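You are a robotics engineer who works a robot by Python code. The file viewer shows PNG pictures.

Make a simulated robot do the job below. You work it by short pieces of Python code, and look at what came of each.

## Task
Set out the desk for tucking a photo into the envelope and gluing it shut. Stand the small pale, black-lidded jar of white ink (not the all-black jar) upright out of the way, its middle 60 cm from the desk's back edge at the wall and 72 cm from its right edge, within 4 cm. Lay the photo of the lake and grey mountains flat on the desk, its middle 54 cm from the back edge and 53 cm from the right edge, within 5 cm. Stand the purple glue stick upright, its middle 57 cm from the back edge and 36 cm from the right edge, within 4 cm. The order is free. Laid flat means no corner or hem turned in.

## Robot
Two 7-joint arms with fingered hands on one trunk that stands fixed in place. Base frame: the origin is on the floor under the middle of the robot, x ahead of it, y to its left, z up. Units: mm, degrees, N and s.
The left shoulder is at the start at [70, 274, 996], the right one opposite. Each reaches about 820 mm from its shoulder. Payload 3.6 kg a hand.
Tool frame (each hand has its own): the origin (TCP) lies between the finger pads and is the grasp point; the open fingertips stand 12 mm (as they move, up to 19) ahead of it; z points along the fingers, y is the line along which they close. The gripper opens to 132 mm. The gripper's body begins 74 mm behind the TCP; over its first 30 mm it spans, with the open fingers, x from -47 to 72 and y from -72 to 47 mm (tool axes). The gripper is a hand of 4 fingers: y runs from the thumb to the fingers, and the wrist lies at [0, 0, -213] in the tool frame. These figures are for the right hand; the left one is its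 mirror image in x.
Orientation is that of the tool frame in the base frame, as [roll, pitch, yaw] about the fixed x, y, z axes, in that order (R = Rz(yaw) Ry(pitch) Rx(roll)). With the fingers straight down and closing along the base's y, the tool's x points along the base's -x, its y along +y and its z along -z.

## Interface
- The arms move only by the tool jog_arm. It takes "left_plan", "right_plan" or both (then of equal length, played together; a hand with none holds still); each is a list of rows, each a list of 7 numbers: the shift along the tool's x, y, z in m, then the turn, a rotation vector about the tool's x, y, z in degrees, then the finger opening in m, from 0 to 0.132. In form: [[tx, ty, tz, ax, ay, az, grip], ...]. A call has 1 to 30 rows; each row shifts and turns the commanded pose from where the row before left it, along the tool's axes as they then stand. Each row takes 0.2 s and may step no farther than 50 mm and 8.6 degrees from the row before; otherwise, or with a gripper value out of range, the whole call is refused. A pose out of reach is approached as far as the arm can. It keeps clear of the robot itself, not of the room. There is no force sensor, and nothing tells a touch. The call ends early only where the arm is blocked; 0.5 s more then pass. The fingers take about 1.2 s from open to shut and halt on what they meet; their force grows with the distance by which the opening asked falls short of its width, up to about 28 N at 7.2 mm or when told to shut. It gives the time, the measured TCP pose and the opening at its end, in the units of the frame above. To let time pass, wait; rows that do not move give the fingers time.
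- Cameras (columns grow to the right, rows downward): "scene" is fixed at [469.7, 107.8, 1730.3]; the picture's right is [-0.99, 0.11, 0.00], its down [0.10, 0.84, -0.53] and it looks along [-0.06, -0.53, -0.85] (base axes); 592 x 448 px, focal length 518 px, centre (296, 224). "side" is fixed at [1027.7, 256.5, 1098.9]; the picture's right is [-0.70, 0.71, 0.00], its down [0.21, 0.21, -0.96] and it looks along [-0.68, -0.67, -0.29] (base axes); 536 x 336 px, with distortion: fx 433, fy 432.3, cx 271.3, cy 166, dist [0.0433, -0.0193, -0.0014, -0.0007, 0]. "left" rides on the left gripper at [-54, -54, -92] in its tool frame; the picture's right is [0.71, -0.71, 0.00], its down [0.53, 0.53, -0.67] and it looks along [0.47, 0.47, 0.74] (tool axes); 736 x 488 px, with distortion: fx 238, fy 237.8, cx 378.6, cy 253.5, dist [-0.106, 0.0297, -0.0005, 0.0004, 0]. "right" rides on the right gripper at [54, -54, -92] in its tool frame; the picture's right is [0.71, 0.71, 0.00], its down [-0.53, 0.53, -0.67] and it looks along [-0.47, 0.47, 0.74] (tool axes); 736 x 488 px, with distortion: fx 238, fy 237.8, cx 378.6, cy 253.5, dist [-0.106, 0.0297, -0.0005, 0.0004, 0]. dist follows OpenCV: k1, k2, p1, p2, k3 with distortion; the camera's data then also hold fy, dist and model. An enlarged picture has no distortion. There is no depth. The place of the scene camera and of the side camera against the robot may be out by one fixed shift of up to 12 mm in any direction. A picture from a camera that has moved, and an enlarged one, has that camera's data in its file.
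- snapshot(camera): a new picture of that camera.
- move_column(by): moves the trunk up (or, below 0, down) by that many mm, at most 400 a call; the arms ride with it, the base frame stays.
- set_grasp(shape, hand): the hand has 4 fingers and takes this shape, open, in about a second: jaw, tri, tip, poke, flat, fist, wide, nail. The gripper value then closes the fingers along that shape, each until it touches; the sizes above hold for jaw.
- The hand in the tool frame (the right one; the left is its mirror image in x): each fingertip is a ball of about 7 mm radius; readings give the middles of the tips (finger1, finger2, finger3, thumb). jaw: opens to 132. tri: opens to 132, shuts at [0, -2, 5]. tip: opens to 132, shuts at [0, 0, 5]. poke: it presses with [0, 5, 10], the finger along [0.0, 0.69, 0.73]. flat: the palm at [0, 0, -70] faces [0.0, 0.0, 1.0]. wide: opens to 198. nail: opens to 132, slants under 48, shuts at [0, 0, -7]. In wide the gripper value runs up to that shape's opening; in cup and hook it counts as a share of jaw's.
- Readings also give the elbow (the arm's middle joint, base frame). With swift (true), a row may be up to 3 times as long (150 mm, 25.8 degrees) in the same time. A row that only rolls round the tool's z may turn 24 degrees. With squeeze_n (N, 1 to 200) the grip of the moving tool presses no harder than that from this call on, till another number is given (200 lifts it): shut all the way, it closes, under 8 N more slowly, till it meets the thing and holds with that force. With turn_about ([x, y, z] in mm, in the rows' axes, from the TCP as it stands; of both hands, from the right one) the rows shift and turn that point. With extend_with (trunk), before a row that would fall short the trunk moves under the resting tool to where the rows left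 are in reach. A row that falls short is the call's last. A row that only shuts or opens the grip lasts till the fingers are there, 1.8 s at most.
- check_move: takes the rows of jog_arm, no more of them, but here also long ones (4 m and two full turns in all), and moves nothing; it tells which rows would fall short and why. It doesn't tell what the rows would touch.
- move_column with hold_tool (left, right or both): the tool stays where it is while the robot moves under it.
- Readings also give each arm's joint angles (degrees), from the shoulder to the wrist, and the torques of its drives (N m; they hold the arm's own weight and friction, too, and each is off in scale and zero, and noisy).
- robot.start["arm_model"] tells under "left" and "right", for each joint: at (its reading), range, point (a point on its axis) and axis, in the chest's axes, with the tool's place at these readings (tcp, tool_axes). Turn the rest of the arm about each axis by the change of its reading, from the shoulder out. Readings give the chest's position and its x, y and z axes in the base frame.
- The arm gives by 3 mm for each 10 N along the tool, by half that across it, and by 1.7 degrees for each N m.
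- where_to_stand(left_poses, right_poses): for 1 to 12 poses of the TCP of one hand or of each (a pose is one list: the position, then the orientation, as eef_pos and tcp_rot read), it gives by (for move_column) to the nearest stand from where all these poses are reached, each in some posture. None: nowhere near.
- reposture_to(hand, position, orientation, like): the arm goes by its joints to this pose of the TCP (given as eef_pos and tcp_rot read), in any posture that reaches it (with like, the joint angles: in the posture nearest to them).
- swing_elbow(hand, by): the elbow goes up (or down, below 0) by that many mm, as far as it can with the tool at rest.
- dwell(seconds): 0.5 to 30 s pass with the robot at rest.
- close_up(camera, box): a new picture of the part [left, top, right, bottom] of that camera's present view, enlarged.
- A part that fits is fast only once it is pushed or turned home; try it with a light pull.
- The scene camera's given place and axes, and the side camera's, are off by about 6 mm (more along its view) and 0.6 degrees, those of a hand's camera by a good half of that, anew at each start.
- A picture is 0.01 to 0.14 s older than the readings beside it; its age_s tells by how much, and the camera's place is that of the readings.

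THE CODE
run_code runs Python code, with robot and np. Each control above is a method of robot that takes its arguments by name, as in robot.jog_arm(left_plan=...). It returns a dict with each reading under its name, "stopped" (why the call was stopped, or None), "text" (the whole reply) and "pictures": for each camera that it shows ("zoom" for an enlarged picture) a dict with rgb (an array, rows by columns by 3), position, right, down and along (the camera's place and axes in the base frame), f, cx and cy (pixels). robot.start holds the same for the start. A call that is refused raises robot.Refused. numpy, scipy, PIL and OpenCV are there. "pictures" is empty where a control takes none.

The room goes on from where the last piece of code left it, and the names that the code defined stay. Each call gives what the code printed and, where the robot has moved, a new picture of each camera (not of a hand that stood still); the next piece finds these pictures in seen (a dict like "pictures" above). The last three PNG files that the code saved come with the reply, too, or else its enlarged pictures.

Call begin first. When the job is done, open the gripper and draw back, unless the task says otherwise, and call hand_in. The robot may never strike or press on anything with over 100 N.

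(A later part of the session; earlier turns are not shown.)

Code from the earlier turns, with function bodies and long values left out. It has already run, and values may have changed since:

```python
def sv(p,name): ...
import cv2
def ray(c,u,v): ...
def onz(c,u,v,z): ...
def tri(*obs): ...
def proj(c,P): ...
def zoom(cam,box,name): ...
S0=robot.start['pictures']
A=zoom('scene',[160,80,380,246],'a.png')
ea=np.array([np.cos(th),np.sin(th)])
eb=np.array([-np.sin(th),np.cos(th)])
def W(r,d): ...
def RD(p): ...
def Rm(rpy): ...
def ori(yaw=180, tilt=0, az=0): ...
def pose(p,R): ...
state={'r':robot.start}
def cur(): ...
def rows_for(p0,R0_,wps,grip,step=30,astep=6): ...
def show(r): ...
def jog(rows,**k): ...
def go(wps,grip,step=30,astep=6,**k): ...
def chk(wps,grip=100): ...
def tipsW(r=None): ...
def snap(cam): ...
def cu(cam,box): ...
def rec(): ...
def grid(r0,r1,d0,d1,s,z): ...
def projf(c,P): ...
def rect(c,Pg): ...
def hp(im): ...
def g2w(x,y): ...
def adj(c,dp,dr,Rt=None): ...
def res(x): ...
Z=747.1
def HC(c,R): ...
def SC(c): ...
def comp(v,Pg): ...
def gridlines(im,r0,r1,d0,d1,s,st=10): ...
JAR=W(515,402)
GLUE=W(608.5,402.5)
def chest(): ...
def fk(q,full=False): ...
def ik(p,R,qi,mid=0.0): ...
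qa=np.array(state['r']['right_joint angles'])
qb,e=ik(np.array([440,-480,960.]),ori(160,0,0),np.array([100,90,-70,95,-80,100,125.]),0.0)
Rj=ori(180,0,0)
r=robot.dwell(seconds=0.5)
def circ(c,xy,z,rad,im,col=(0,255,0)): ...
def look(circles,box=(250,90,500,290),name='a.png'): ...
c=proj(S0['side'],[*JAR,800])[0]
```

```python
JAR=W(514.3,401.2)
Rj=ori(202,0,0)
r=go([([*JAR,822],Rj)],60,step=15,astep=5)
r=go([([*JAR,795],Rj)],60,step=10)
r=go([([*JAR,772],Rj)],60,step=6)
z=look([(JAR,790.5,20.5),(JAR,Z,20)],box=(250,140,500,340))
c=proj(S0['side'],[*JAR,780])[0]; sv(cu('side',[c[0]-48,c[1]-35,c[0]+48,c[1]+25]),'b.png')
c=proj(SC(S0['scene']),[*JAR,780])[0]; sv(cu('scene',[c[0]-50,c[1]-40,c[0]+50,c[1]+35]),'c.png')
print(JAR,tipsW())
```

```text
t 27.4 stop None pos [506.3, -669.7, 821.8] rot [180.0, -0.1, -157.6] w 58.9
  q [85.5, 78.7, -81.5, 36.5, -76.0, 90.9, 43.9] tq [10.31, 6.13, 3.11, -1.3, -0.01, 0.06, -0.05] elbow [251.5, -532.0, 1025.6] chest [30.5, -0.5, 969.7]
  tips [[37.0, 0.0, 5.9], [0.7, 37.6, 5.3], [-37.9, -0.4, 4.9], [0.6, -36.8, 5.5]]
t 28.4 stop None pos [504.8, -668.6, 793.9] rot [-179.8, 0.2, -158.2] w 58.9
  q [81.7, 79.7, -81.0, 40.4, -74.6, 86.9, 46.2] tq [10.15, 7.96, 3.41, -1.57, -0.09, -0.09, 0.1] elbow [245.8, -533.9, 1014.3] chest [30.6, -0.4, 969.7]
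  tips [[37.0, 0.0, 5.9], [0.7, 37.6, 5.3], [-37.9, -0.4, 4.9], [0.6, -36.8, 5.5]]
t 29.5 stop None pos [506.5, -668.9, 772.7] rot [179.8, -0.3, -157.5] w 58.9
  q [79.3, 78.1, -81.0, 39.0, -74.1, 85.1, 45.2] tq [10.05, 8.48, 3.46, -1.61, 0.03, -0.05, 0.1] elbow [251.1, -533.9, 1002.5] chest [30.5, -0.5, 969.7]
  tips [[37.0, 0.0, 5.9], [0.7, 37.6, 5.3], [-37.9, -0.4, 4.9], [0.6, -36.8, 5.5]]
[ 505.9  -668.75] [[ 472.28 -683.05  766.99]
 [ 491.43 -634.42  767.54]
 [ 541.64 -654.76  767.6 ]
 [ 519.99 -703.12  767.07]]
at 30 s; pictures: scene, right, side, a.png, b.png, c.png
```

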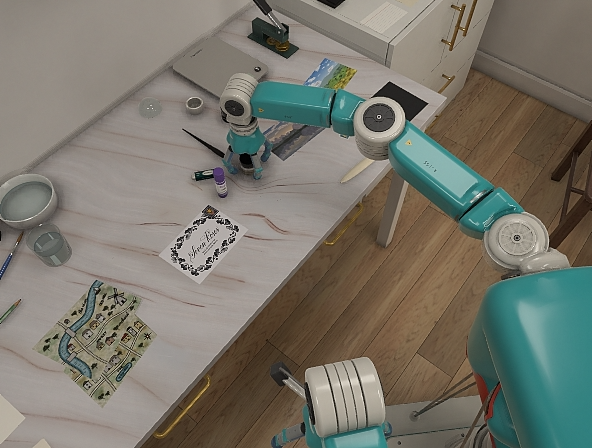

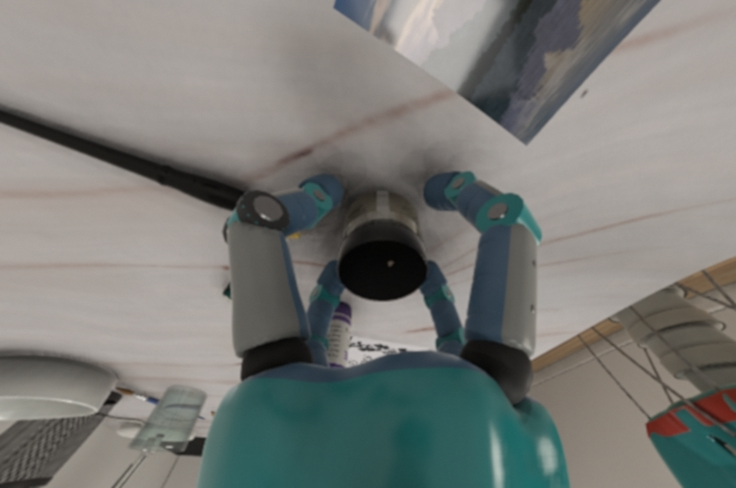

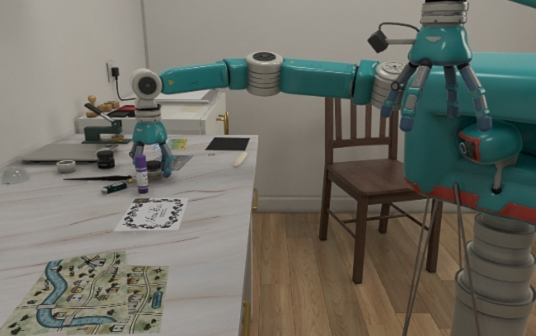

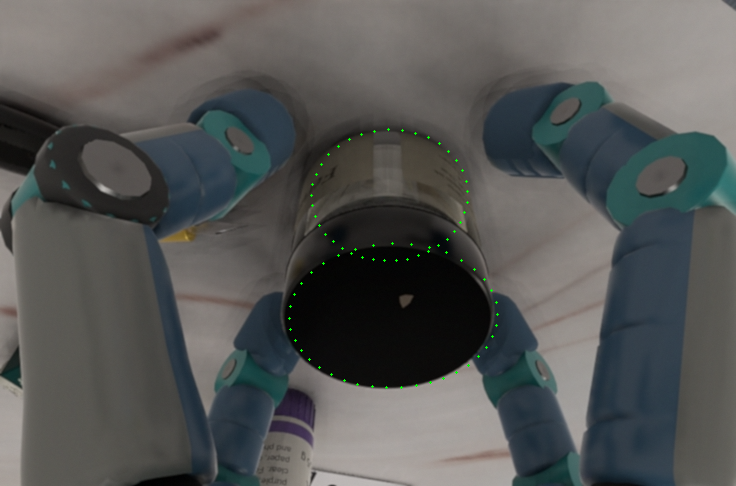

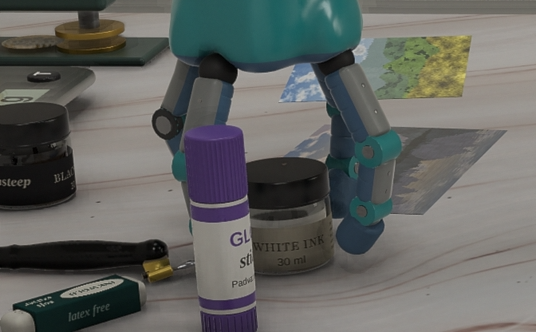

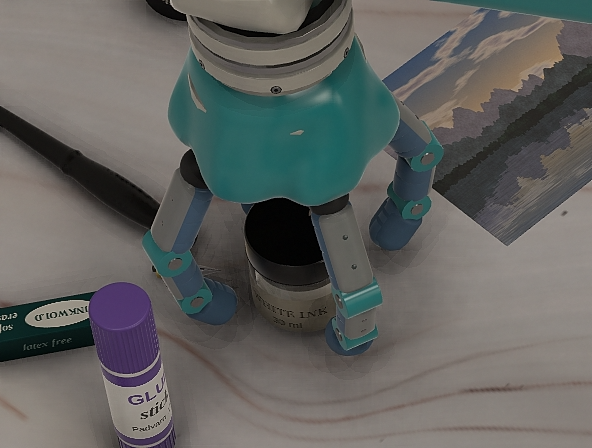

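```python
r=jog([[0,0,0.001,0,0,0,0.050]],squeeze_n=10)
r=jog([[0,0,0,0,0,0,0.0],[0,0,0,0,0,0,0.0]],squeeze_n=10)
pj=cur()[0]; print('grasp',pj)
h0=cu('right',(250,140,500,340))
r=jog([[0,0,-0.006,0,0,0,0.0]]*4)
h1=cu('right',(250,140,500,340))
sv(np.hstack([h0['rgb'],h1['rgb']]),'a.png')
c=proj(S0['side'],[*JAR,790])[0]; sv(cu('side',[c[0]-48,c[1]-35,c[0]+48,c[1]+25]),'b.png')
```

```text
t 30.2 stop None pos [507.9, -670.2, 772.8] rot [179.8, -0.4, -157.5] w 51.3
  q [79.3, 77.9, -81.0, 38.6, -74.1, 85.1, 45.0] tq [9.9, 8.28, 3.06, -1.51, 0.0, -0.11, 0.05] elbow [250.8, -531.0, 1004.7] chest [30.5, -0.5, 969.7]
  tips [[31.2, 0.3, 4.7], [-1.0, 31.0, 5.0], [-31.0, 0.2, 4.8], [-0.7, -31.1, 5.3]]
t 31.5 stop None pos [507.8, -670.3, 772.6] rot [179.9, -0.3, -157.5] w 36.1
  q [79.2, 77.9, -81.0, 38.6, -74.1, 85.1, 45.0] tq [10.15, 7.79, 3.17, -1.66, 0.0, 0.0, 0.02] elbow [250.8, -531.0, 1004.7] chest [30.5, -0.5, 969.7]
  tips [[22.5, -0.1, 5.1], [0.3, 24.4, 5.2], [-25.3, 0.2, 5.2], [0.9, -24.5, 4.9]]
grasp [ 507.8 -670.3  772.6]
t 32.7 stop None pos [506.5, -669.0, 795.0] rot [179.9, -0.3, -157.5] w 36.1
  q [82.0, 78.3, -80.9, 37.8, -75.1, 87.9, 44.7] tq [10.89, 8.29, 3.11, -1.34, -0.07, 0.04, 0.09] elbow [251.4, -529.2, 1013.5] chest [30.5, -0.5, 969.7]
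  tips [[22.5, -0.1, 5.1], [0.3, 24.4, 5.2], [-25.3, 0.2, 5.2], [0.9, -24.5, 4.9]]
at 33 s; pictures: scene, right, side, a.png, b.png
```

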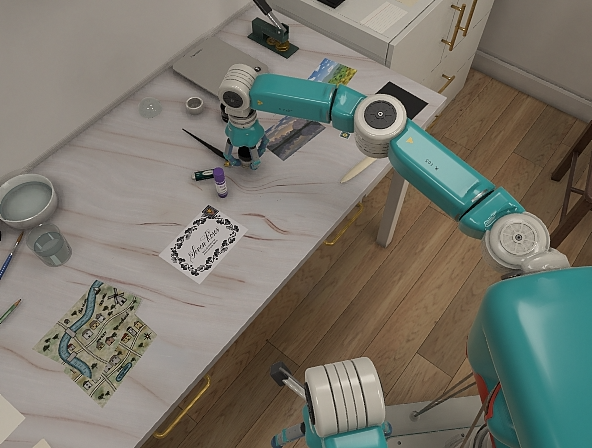

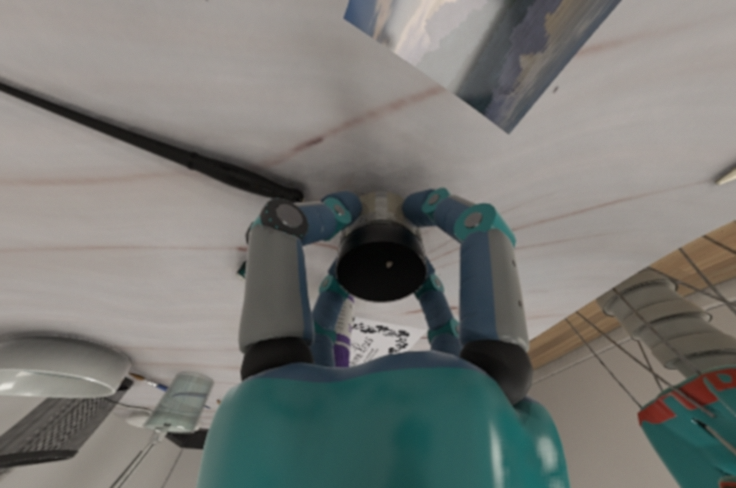

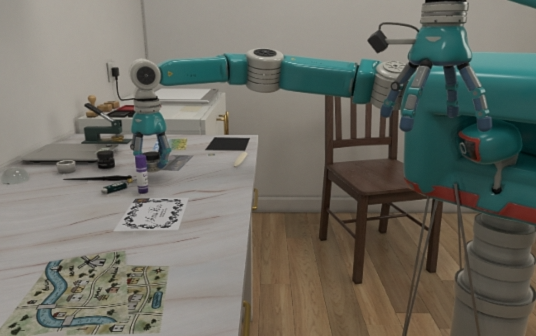

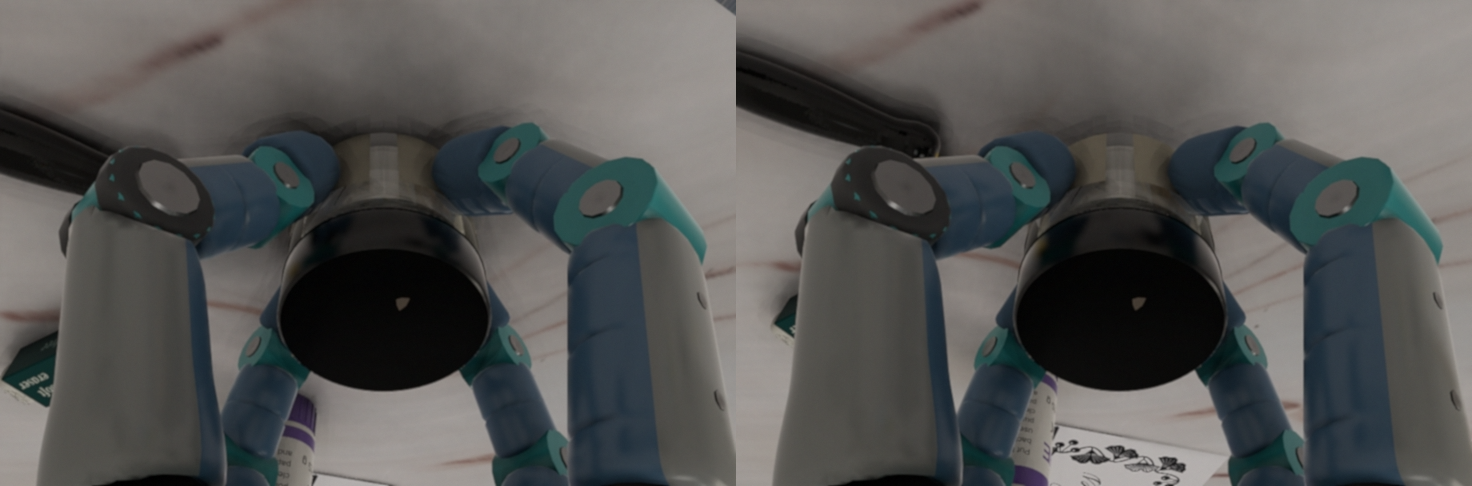

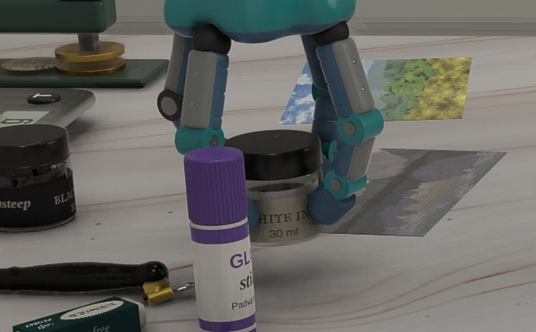

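```python
def T(r,d): return W(r+14.5,d-5)   # true desk distances -> base xy
def TRD(p): return RD(p)-np.array([14.5,-5])
JT=T(720,598)
wps=[([*JAR,830],Rj),([*W(515,540),830],Rj),([*JT,830],Rj),([*JT,790],Rj)]
c=robot.check_move(right_plan=rows_for(*cur(),wps,0,4000,360));print(c['text'])
if c['text'].startswith('every'):
    r=go(wps,0,step=20)
    print(TRD(cur()[0]))
    c=proj(S0['side'],[*JT,780])[0]; sv(cu('side',[c[0]-64,c[1]-45,c[0]+64,c[1]+35]),'b.png')
```

```text
every row is in reach
right fingertips at the last pose, as now bent (base frame): [[507.0, -386.0, 785.0], [520.0, -355.0, 785.0], [552.0, -369.0, 785.0], [537.0, -400.0, 785.0]]
t 37.8 stop None pos [525.7, -377.5, 789.5] rot [-180.0, 0.1, -158.2] w 36.1
  q [86.0, 74.3, -76.7, 90.3, -82.2, 84.0, 102.5] tq [11.73, 6.79, 5.68, -1.05, 0.02, 0.05, -0.05] elbow [271.0, -513.1, 1030.8] chest [29.6, -0.3, 975.7]
  tips [[22.5, -0.1, 5.1], [0.3, 24.4, 5.2], [-25.3, 0.2, 5.2], [0.9, -24.5, 4.9]]
[719.41 598.53]
at 38 s; pictures: scene, right, side, b.png
```

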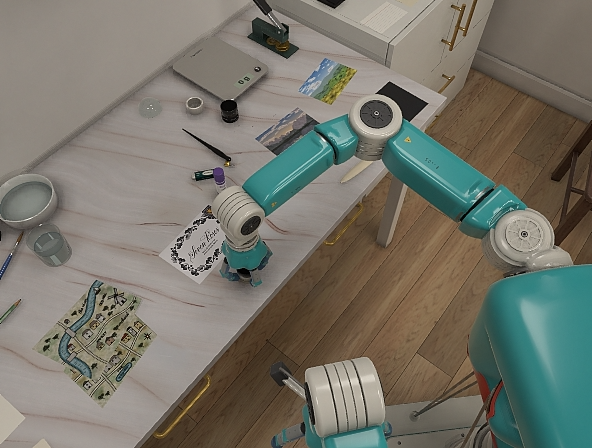

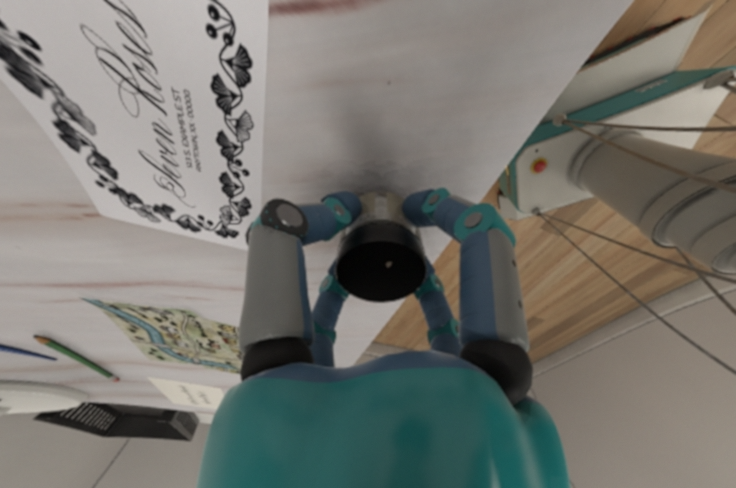

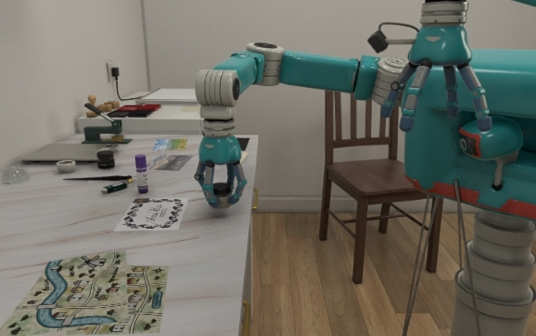

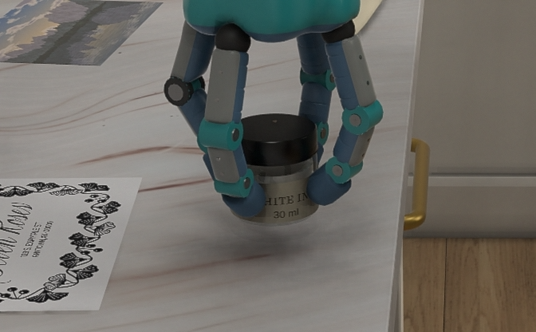

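```python
r=go([([*JT,776],Rj)],0,step=4)
for i in range(3):
    dz=min(2.0,cur()[0][2]-771.3)
    if dz<0.3: break
    r=jog([[0,0,dz/2000,0,0,0,0]]*2)
h2=cu('right',(250,140,500,340))
sv(np.hstack([h1['rgb'],h2['rgb']]),'a.png')
c=proj(S0['side'],[*JT,770])[0]; sv(cu('side',[c[0]-48,c[1]-35,c[0]+48,c[1]+25]),'b.png')
```

```text
t 38.9 stop None pos [529.0, -379.0, 775.4] rot [-180.0, 0.1, -158.2] w 36.2
  q [84.7, 73.5, -77.0, 89.4, -83.0, 82.6, 102.0] tq [11.58, 6.18, 5.21, -1.07, -0.07, -0.03, 0.06] elbow [273.5, -512.8, 1023.7] chest [29.7, -0.3, 975.7]
  tips [[22.5, -0.1, 5.1], [0.3, 24.4, 5.2], [-25.3, 0.2, 5.2], [0.9, -24.5, 4.9]]
t 39.5 stop None pos [526.9, -378.0, 774.7] rot [-180.0, 0.1, -158.2] w 36.2
  q [84.5, 73.5, -77.1, 89.4, -83.1, 82.3, 102.0] tq [11.68, 5.65, 5.31, -0.63, -0.06, -0.08, 0.03] elbow [271.1, -513.0, 1022.5] chest [29.7, -0.3, 975.7]
  tips [[22.5, -0.1, 5.1], [0.3, 24.4, 5.2], [-25.3, 0.2, 5.2], [0.9, -24.5, 4.9]]
t 40.4 stop None pos [528.3, -378.9, 773.3] rot [-180.0, 0.1, -158.2] w 36.4
  q [84.4, 73.3, -77.1, 89.2, -83.2, 82.2, 102.0] tq [11.51, 6.01, 5.36, -0.7, 0.0, 0.04, 0.04] elbow [273.5, -512.0, 1023.2] chest [29.7, -0.3, 975.7]
  tips [[22.5, -0.1, 5.1], [0.3, 24.4, 5.2], [-25.3, 0.2, 5.2], [0.9, -24.5, 4.9]]
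t 41.3 stop None pos [530.4, -378.2, 771.9] rot [-180.0, 0.1, -158.2] w 36.9
  q [84.3, 73.1, -77.2, 89.0, -83.3, 82.1, 101.9] tq [11.53, 6.34, 5.56, -0.76, 0.02, -0.03, 0.11] elbow [271.9, -515.6, 1024.1] chest [29.7, -0.3, 975.7]
  tips [[22.5, -0.1, 5.1], [0.3, 24.4, 5.2], [-25.3, 0.2, 5.2], [0.9, -24.5, 4.9]]
at 41 s; pictures: scene, right, side, a.png, b.png
```

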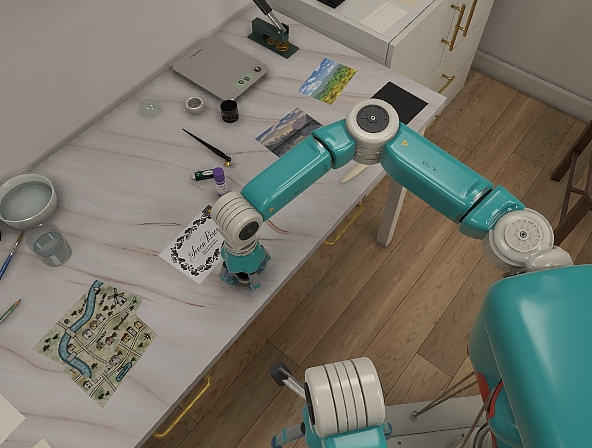

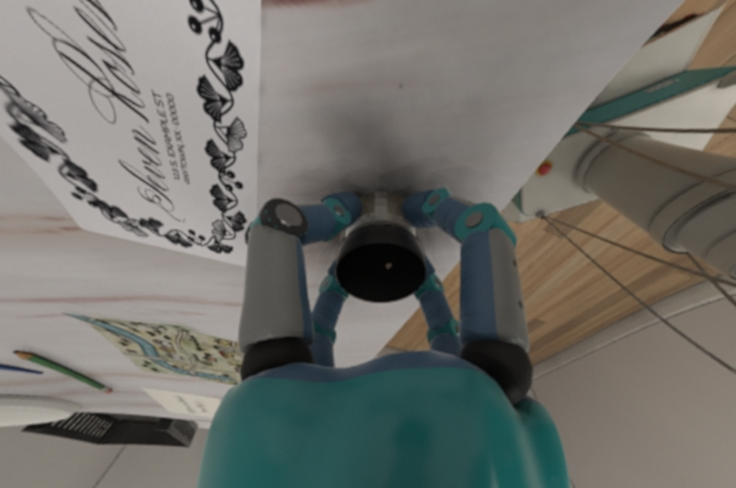

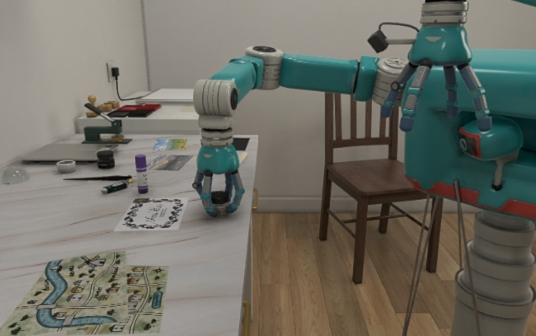

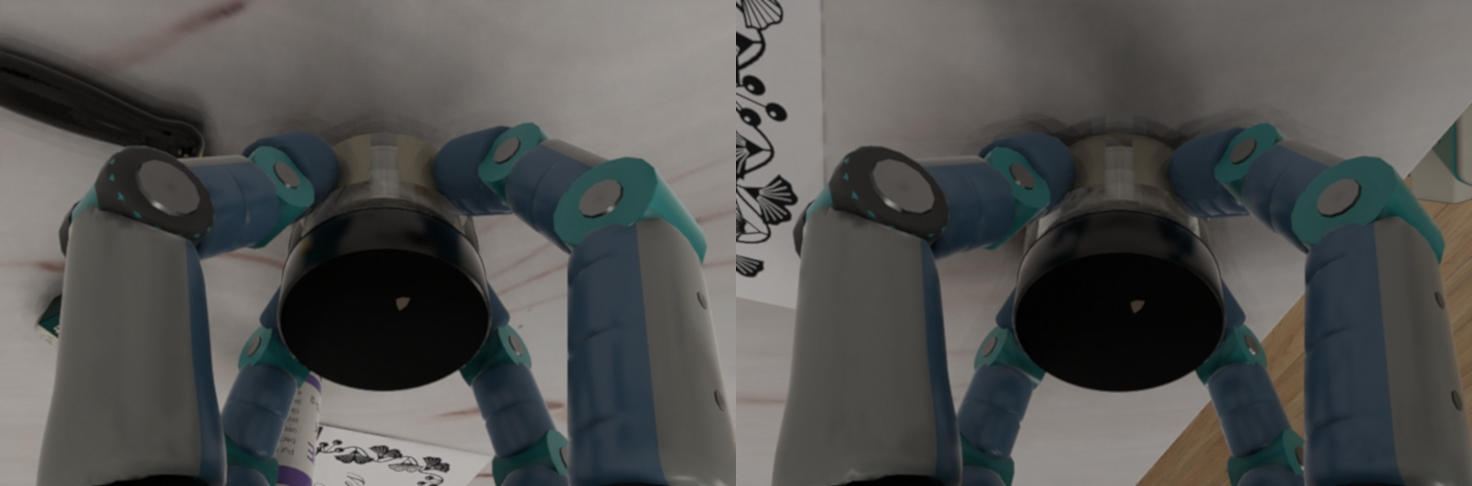

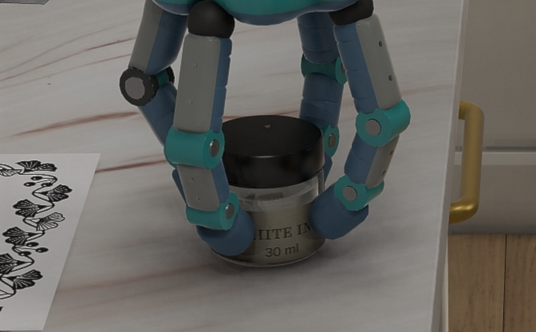

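```python
r=jog([[0,0,0,0,0,0,0.044],[0,0,0,0,0,0,0.052],[0,0,0,0,0,0,0.070],[0,0,0,0,0,0,0.070]])
p=cur()[0]
r=go([([p[0],p[1],800],Rj)],70,step=8)
r=go([([p[0],p[1],870],Rj)],70,step=20)
z=look([(JT,790.5,20.5),(JT,Z,20)])
c=proj(S0['side'],[*JT,780])[0]; sv(cu('side',[c[0]-64,c[1]-45,c[0]+64,c[1]+35]),'b.png')
```

```text
t 43.4 stop None pos [529.9, -378.5, 771.7] rot [-180.0, 0.1, -158.2] w 69.4
  q [84.2, 73.1, -77.2, 89.1, -83.3, 82.0, 101.9] tq [11.34, 6.01, 5.28, -1.04, 0.0, 0.0, 0.04] elbow [271.9, -515.6, 1024.1] chest [29.6, -0.2, 975.7]
  tips [[41.7, -1.0, 3.7], [-0.6, 41.2, 5.3], [-41.4, -0.3, 4.6], [0.4, -40.9, 5.0]]
t 44.7 stop None pos [528.7, -376.5, 798.7] rot [-180.0, 0.2, -158.2] w 69.4
  q [86.6, 74.0, -76.0, 89.3, -81.9, 85.2, 102.0] tq [11.29, 5.54, 5.42, -1.21, -0.05, 0.01, 0.04] elbow [273.2, -513.3, 1032.4] chest [29.6, -0.2, 975.7]
  tips [[41.7, -1.0, 3.7], [-0.6, 41.2, 5.3], [-41.4, -0.3, 4.6], [0.4, -40.9, 5.0]]
t 46.5 stop None pos [530.5, -380.6, 869.9] rot [-180.0, 0.1, -157.7] w 69.4
  q [95.8, 75.3, -76.3, 85.9, -77.2, 93.2, 99.5] tq [10.71, 4.57, 4.88, -0.83, -0.06, -0.09, 0.08] elbow [273.2, -509.8, 1057.4] chest [30.9, 0.6, 972.6]
  tips [[41.7, -1.0, 3.7], [-0.6, 41.2, 5.3], [-41.4, -0.3, 4.6], [0.4, -40.9, 5.0]]
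at 47 s; pictures: scene, right, side, a.png, b.png
```

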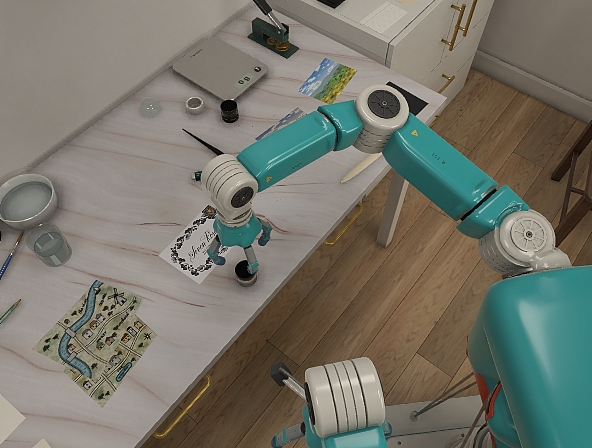

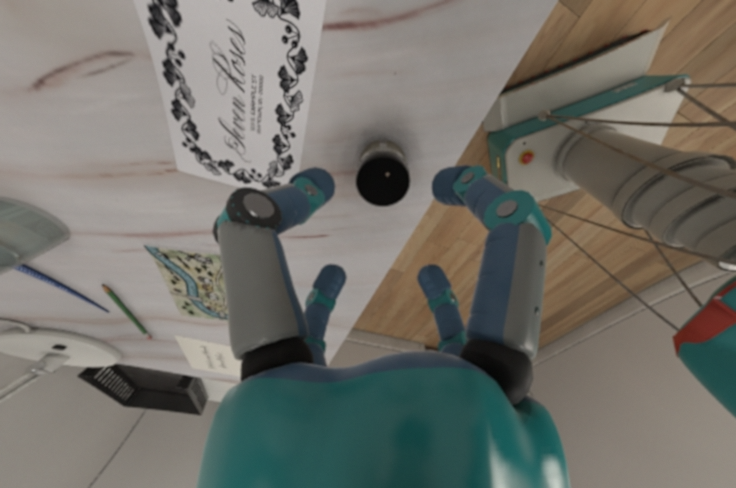

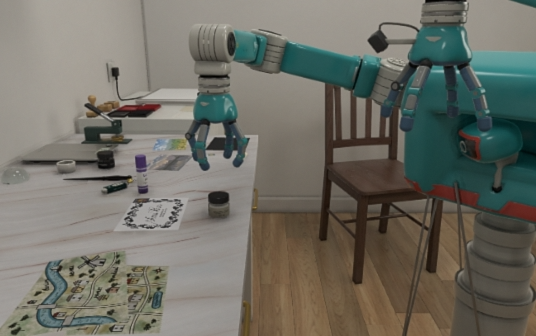

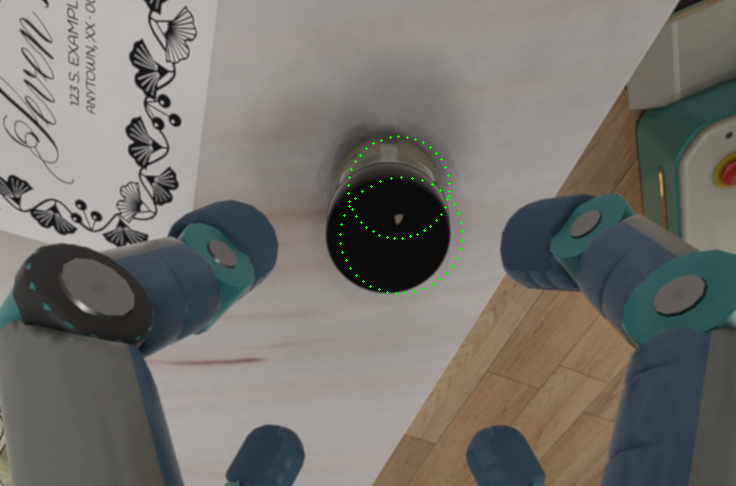

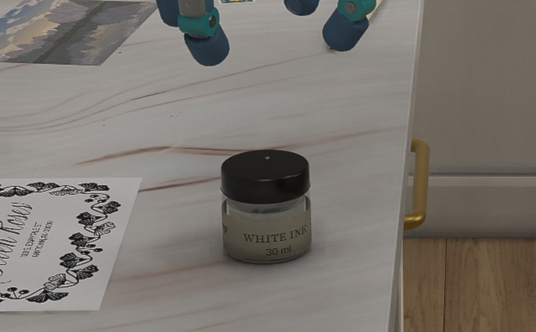

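```python
PC=np.array([onz(SC(A),*u,Z) for u in [(256,158),(333,219),(447,128),(371,74)]]);print(RD(PC),RD(PC).mean(0),TRD(PC).mean(0))
PH=PC.mean(0)[:2]
Rp=ori(180,0,0)
PHs=PH+ea*8+eb*4
wps=[([*W(520,540),870],Rp),([*PHs,840],Rp),([*PHs,785],Rp)]
c=robot.check_move(right_plan=rows_for(*cur(),wps+[([*PHs,757],Rp),([*T(538,544),757],Rp)],70,4000,360));print(c['text'])
if c['text'].startswith('every'):
    r=go(wps,70,step=25)
    print(RD(tipsW()))
    c=proj(S0['side'],[*PH,770])[0]; sv(cu('side',[c[0]-48,c[1]-35,c[0]+48,c[1]+25]),'b.png')
```

```text
[[434.28 347.39]
 [444.88 449.17]
 [293.11 462.67]
 [283.8  363.1 ]] [364.02 405.58] [349.52 410.58]
every row is in reach
right fingertips at the last pose, as now bent (base frame): [[394.0, -543.0, 753.0], [435.0, -502.0, 753.0], [476.0, -543.0, 753.0], [435.0, -584.0, 753.0]]
t 51.6 stop None pos [397.7, -761.0, 786.7] rot [-179.9, -0.4, 180.0] w 69.4
  q [70.9, 91.2, -81.7, 39.5, -67.2, 83.7, 53.2] tq [7.62, 10.49, 3.14, -1.96, -0.04, 0.08, 0.04] elbow [186.2, -566.7, 1023.1] chest [29.3, 0.0, 975.8]
  tips [[41.7, -1.0, 3.7], [-0.6, 41.2, 5.3], [-41.4, -0.3, 4.6], [0.4, -40.9, 5.0]]
[[342.27 440.97]
 [402.01 441.01]
 [401.62 382.81]
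 [343.35 383.56]]
at 52 s; pictures: scene, right, side, b.png
```

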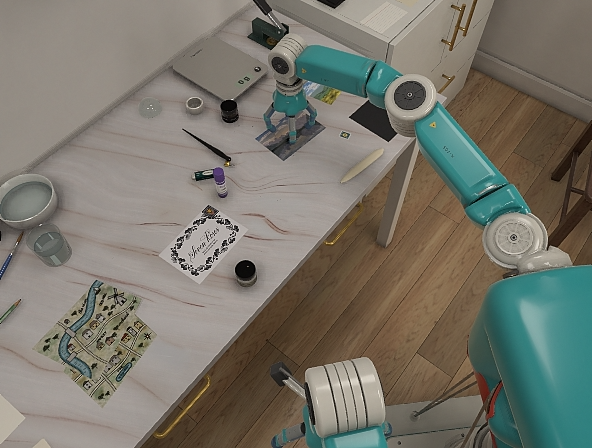

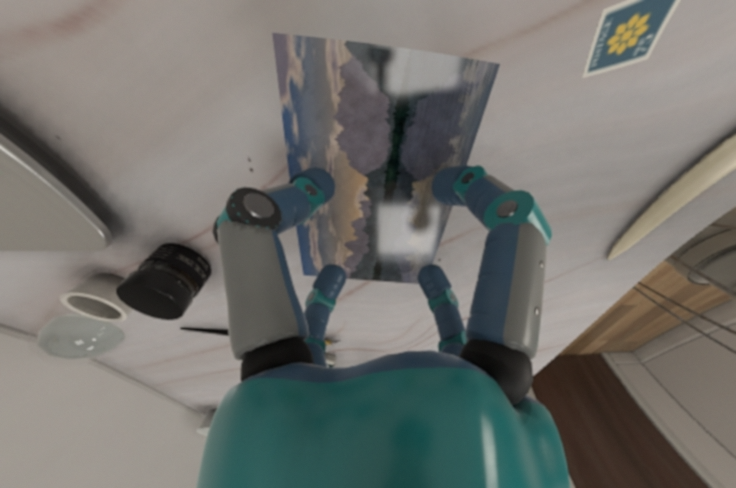

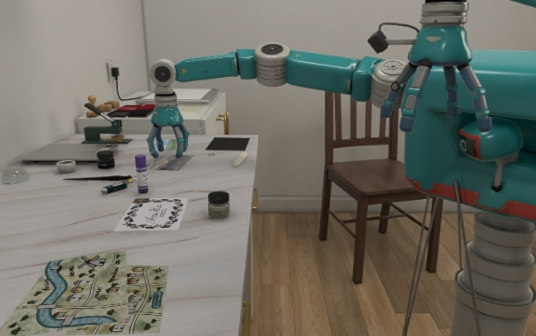

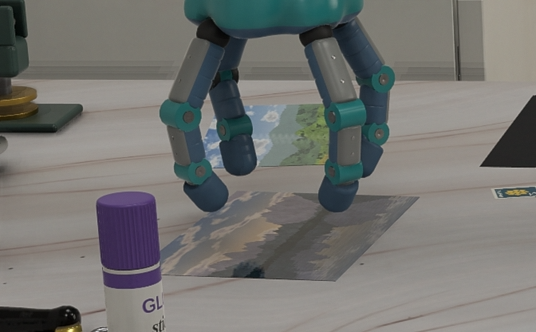

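```python
PHs=W(370,406)
r=go([([*PHs,768],Rp)],70,step=5)
def jacT(q):
    p0,R0_=fk(q);J=[]
    for i in range(7):
        qq=np.array(q,float);qq[i]+=0.1;J.append((fk(qq)[0]-p0)/1000/np.radians(0.1))
    return np.array(J)
print(jacT(r['right_joint angles']))
def tq(n=4):
    return np.mean([robot.snapshot(camera='side')['right_joint torques'] for i in range(n)],0)
print(robot.snapshot(camera='side').keys())
def small(dz,g):
    r=robot.jog_arm(right_plan=[[0,0,dz/2000,0,0,0,g/1000]]*2);state['r']=r
    print(r['stopped'],r['right_eef_pos'],r['right_tcp_rot'],r['right_gripper_width'],r['right_joint torques'],'fkz',fk(r['right_joint angles'])[0][2].round(1),np.array(r['right_fingertips'])[:,2]);return r
for i in range(4): small(1.5,70)
c=proj(S0['side'],[*PH,760])[0]; sv(cu('side',[c[0]-45,c[1]-35,c[0]+45,c[1]+21]),'b.png')
```

```text
t 52.8 stop None pos [399.5, -768.7, 768.7] rot [-179.8, 0.2, 179.9] w 69.4
  q [68.6, 88.3, -81.4, 34.8, -65.7, 82.2, 50.5] tq [7.32, 10.1, 2.72, -2.29, -0.03, 0.02, 0.01] elbow [193.5, -565.7, 1008.9] chest [29.4, -0.1, 975.8]
  tips [[41.7, -1.0, 3.7], [-0.6, 41.2, 5.3], [-41.4, -0.3, 4.6], [0.4, -40.9, 5.0]]
[[ 0.36  0.11  0.31]
 [-0.35 -0.38  0.33]
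 [ 0.26  0.11  0.15]
 [ 0.13  0.27 -0.12]
 [ 0.13  0.16  0.  ]
 [-0.16  0.14 -0.  ]
 [-0.    0.   -0.  ]]
dict_keys(['stopped', 'text', 'taken', 'pictures'])
None [400.6, -767.3, 767.1] [-179.8, 0.1, -180.0] 69.4 [7.24, 10.86, 2.55, -2.24, 0.03, -0.1, 0.07] fkz 770.3 [3.7 5.3 4.6 5. ]
None [401.5, -767.1, 766.1] [-179.8, 0.1, -180.0] 69.4 [7.14, 10.63, 2.9, -2.29, -0.07, -0.01, 0.07] fkz 769.7 [3.7 5.3 4.6 5. ]
None [401.4, -769.3, 764.1] [-179.8, 0.1, -180.0] 69.4 [7.14, 11.4, 2.71, -1.98, -0.02, -0.09, 0.06] fkz 766.7 [3.7 5.3 4.6 5. ]
None [402.8, -768.3, 763.5] [-179.8, 0.2, -180.0] 69.4 [6.27, 10.54, 2.59, -1.85, -0.09, -0.09, -0.01] fkz 767.0 [3.7 5.3 4.6 5. ]
at 56 s; pictures: scene, right, side, b.png
```

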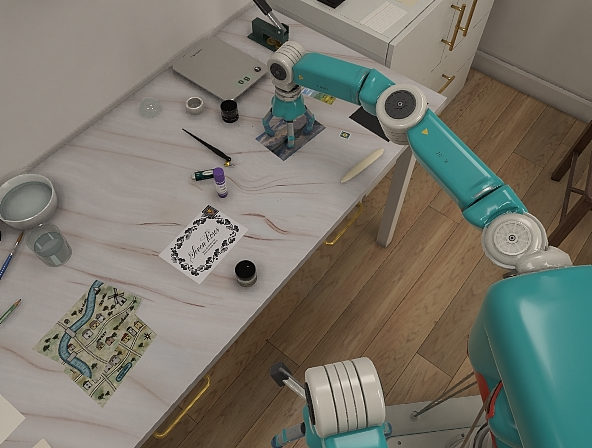

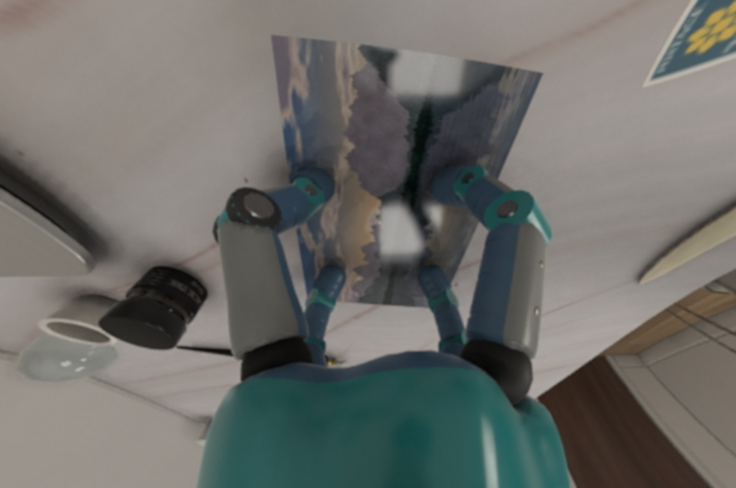

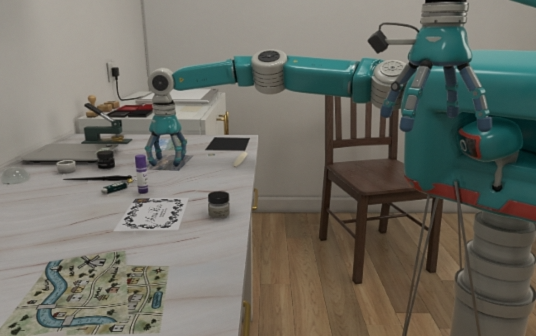

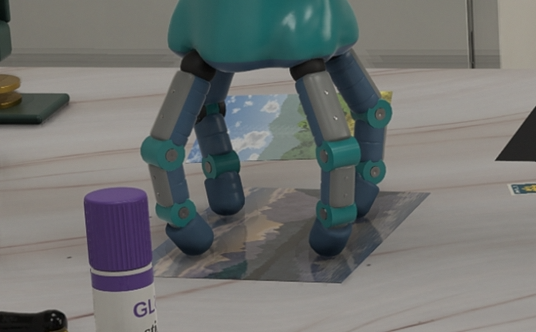

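```python
base=np.array([7.2,10.7,2.7,-2.2])
def fz(r):
    J=jacT(r['right_joint angles'])[:4,2]; d=base-np.array(r['right_joint torques'][:4]); return float(J@d/(J@J))
for i in range(6):
    r=small(1.5,70); f=fz(r); print('  F',round(f,1))
    if f>4.5: break
c=proj(S0['side'],[*PH,760])[0]; sv(cu('side',[c[0]-45,c[1]-35,c[0]+45,c[1]+21]),'b.png')
```

```text
None [402.3, -767.9, 763.2] [-179.9, 0.2, 179.9] 69.5 [5.16, 8.55, 1.68, -1.43, -0.04, 0.07, 0.04] fkz 766.2 [3.7 5.3 4.2 5. ]
  F 6.5
at 56 s; pictures: scene, side, b.png
```

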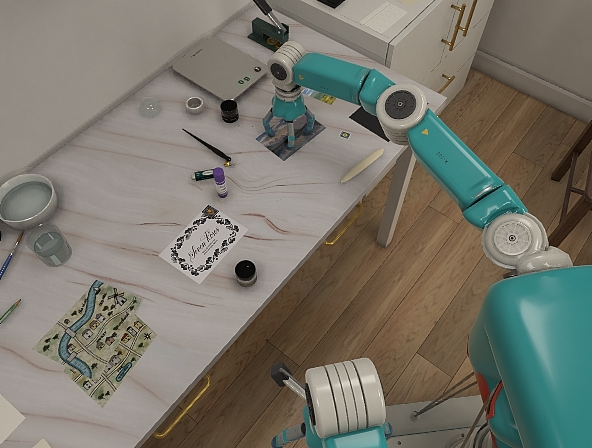

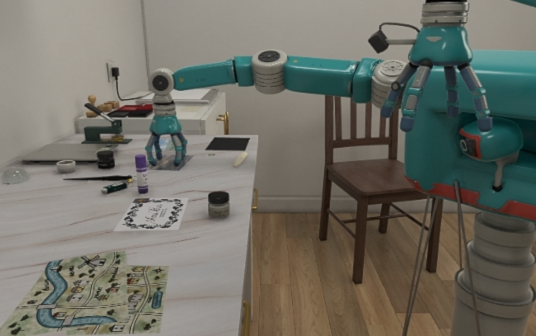

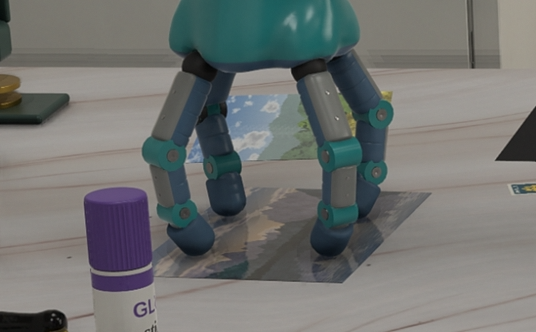

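```python
disp=T(530,540)-PH; L=np.linalg.norm(disp); u=np.array([*(disp/L),0]);print(disp,L)
ha=snap('right'); pstart=cur()[0]
def slide(mm,step=5,dz=0):
    n=int(np.ceil(mm/step)); t=Rp.inv().apply(u*mm/n+np.array([0,0,dz/n]))/1000
    return jog([[*map(float,t),0,0,0,0.070]]*n)
r=slide(25,4)
hb=snap('right')
sv(np.hstack([ha['rgb'][:380,150:620],hb['rgb'][:380,150:620]]),'a.png'); print(cur()[0]-pstart, fz(r))
```

```text
[ 36.49 219.07] 222.0866326591798
t 57.9 stop None pos [404.9, -745.7, 763.4] rot [-179.9, -0.1, 179.8] w 70.0
  q [68.1, 92.1, -81.3, 46.6, -66.6, 79.3, 58.1] tq [6.66, 9.19, 3.22, -1.31, 0.14, -0.18, 0.07] elbow [176.2, -570.7, 1019.9] chest [29.2, 0.2, 975.8]
  tips [[41.7, 0.6, 6.7], [0.9, 41.8, 4.8], [-42.5, -0.1, 4.2], [0.4, -40.9, 5.0]]
[ 2.6 22.2  0.2] 2.5711095501914722
at 58 s; pictures: scene, right, side, a.png
```

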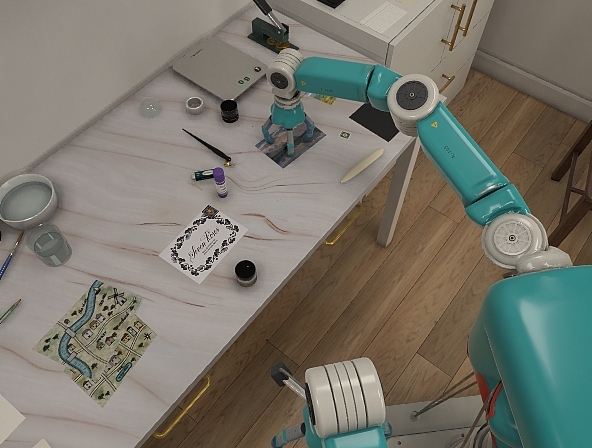

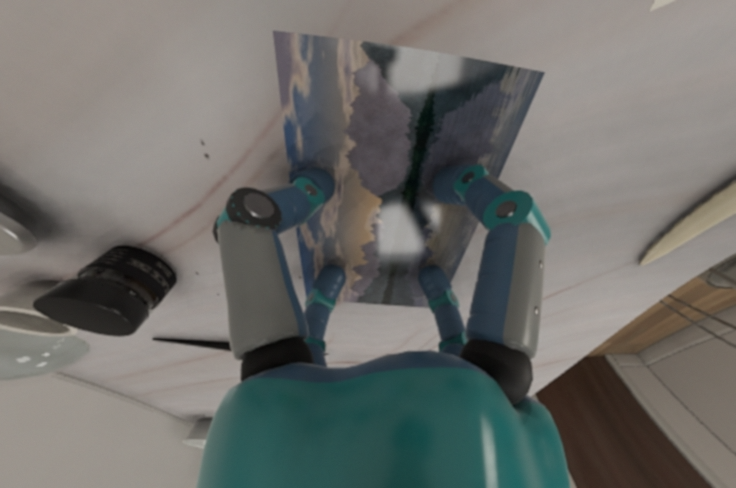

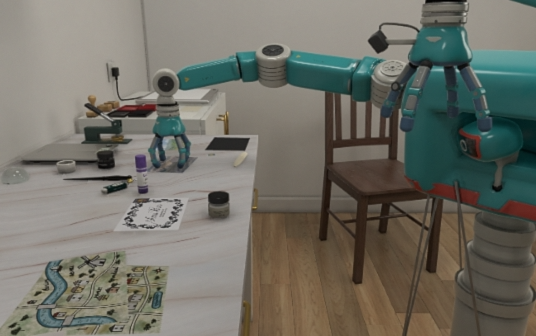

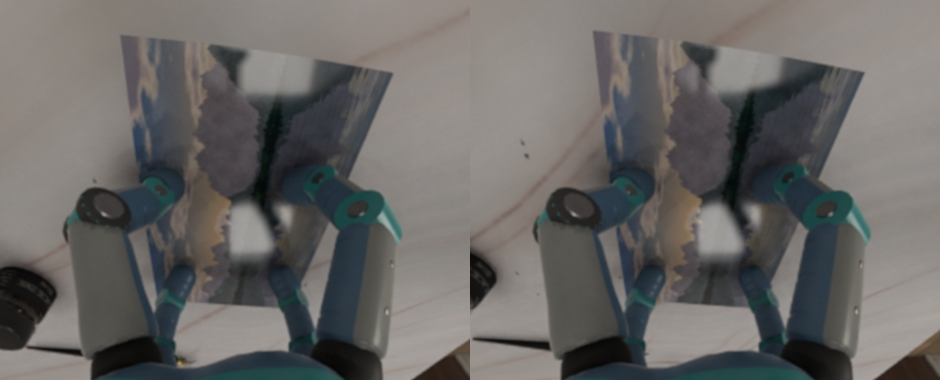

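```python
hs=[]
for i in range(2):
    r=slide(45,5); hs.append(snap('right')['rgb'][:380,150:620])
    if r['stopped']: break
sv(np.hstack(hs),'a.png'); print(cur()[0]-pstart)
```

```text
t 60.2 stop None pos [412.4, -700.5, 762.9] rot [180.0, 0.0, 179.9] w 69.3
  q [68.7, 96.7, -80.7, 62.3, -68.7, 76.4, 69.2] tq [5.18, 7.23, 3.01, -0.95, 0.26, -0.07, 0.01] elbow [155.8, -575.3, 1033.7] chest [28.8, 0.4, 975.9]
  tips [[41.9, 0.2, 4.8], [-0.4, 40.9, 5.0], [-42.5, -0.1, 4.2], [0.4, -40.9, 5.0]]
t 62.5 stop None pos [419.3, -656.3, 762.9] rot [-179.9, 0.0, 179.9] w 69.9
  q [69.8, 98.9, -79.7, 73.8, -71.5, 75.0, 79.1] tq [6.25, 7.85, 3.94, -1.05, 0.12, -0.09, -0.02] elbow [148.1, -577.5, 1043.4] chest [29.1, 0.1, 975.8]
  tips [[41.1, -0.2, 4.4], [-0.3, 41.4, 5.2], [-42.5, -0.1, 4.2], [0.4, -40.9, 5.0]]
[ 17.  111.6  -0.3]
at 62 s; pictures: scene, right, side, a.png
```

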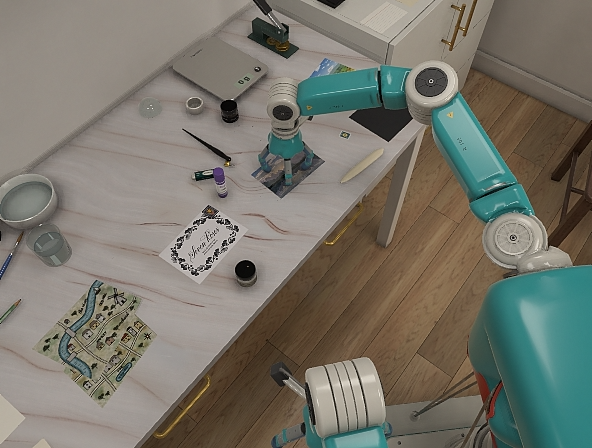

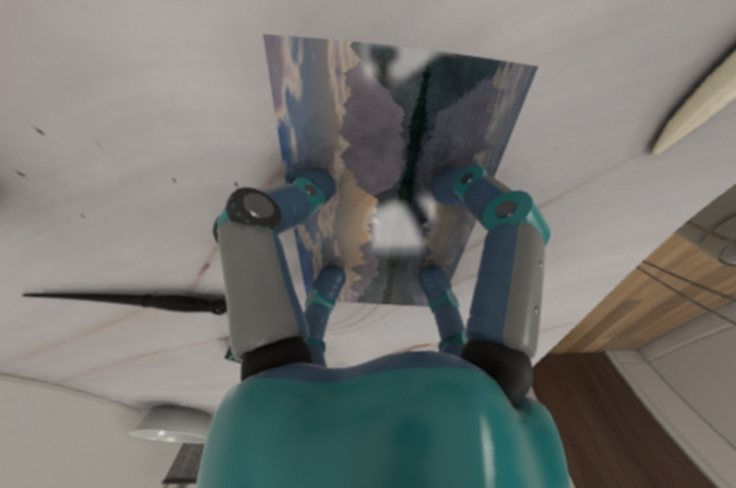

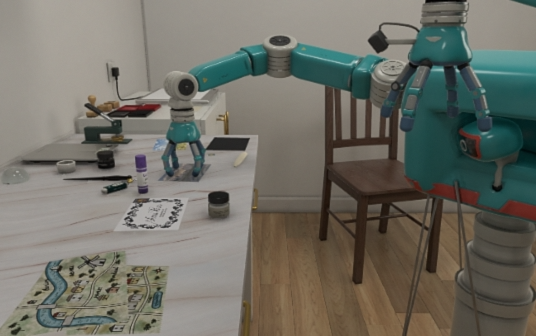

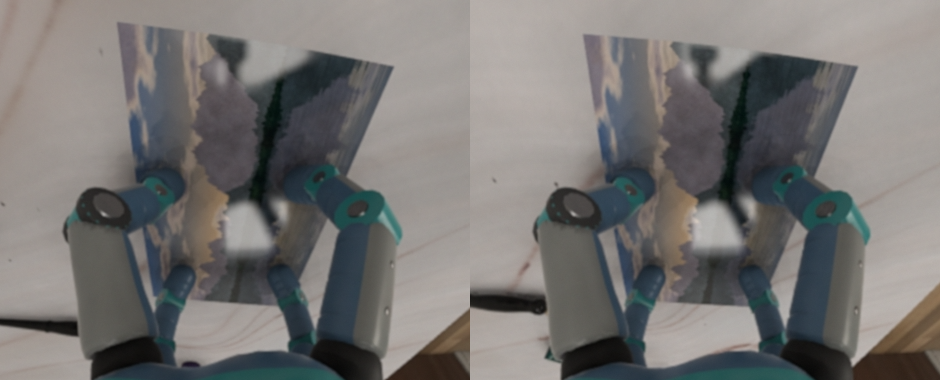

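```python
hs=[]
for i in range(2):
    r=slide(55,5); hs.append(snap('right')['rgb'][:380,150:620])
    if r['stopped']: break
sv(np.hstack(hs),'a.png'); print(cur()[0]-pstart,disp)
c=proj(S0['side'],[*T(530,540),760])[0]; sv(cu('side',[c[0]-56,c[1]-40,c[0]+56,c[1]+30]),'b.png')
```

```text
t 65.1 stop None pos [429.6, -602.9, 762.9] rot [179.9, 0.1, 179.9] w 70.0
  q [71.0, 99.2, -78.2, 84.4, -74.4, 74.5, 90.1] tq [5.43, 6.35, 3.83, -1.04, -0.05, -0.03, 0.12] elbow [145.9, -575.1, 1048.3] chest [28.9, 0.3, 975.8]
  tips [[42.6, -0.6, 4.3], [-0.3, 41.4, 5.2], [-40.6, 0.0, 4.6], [0.4, -40.9, 5.0]]
t 67.7 stop None pos [436.5, -548.7, 762.4] rot [180.0, 0.0, 180.0] w 69.8
  q [76.9, 97.7, -81.9, 92.8, -76.8, 74.3, 100.6] tq [6.92, 5.54, 4.44, -0.95, -0.07, -0.08, 0.11] elbow [158.3, -570.8, 1050.2] chest [29.1, 0.1, 975.4]
  tips [[42.6, -0.6, 4.3], [-0.3, 41.4, 5.2], [-42.5, -0.6, 4.5], [0.4, -40.9, 5.0]]
[ 34.2 219.2  -0.8] [ 36.49 219.07]
at 68 s; pictures: scene, right, side, a.png, b.png
```

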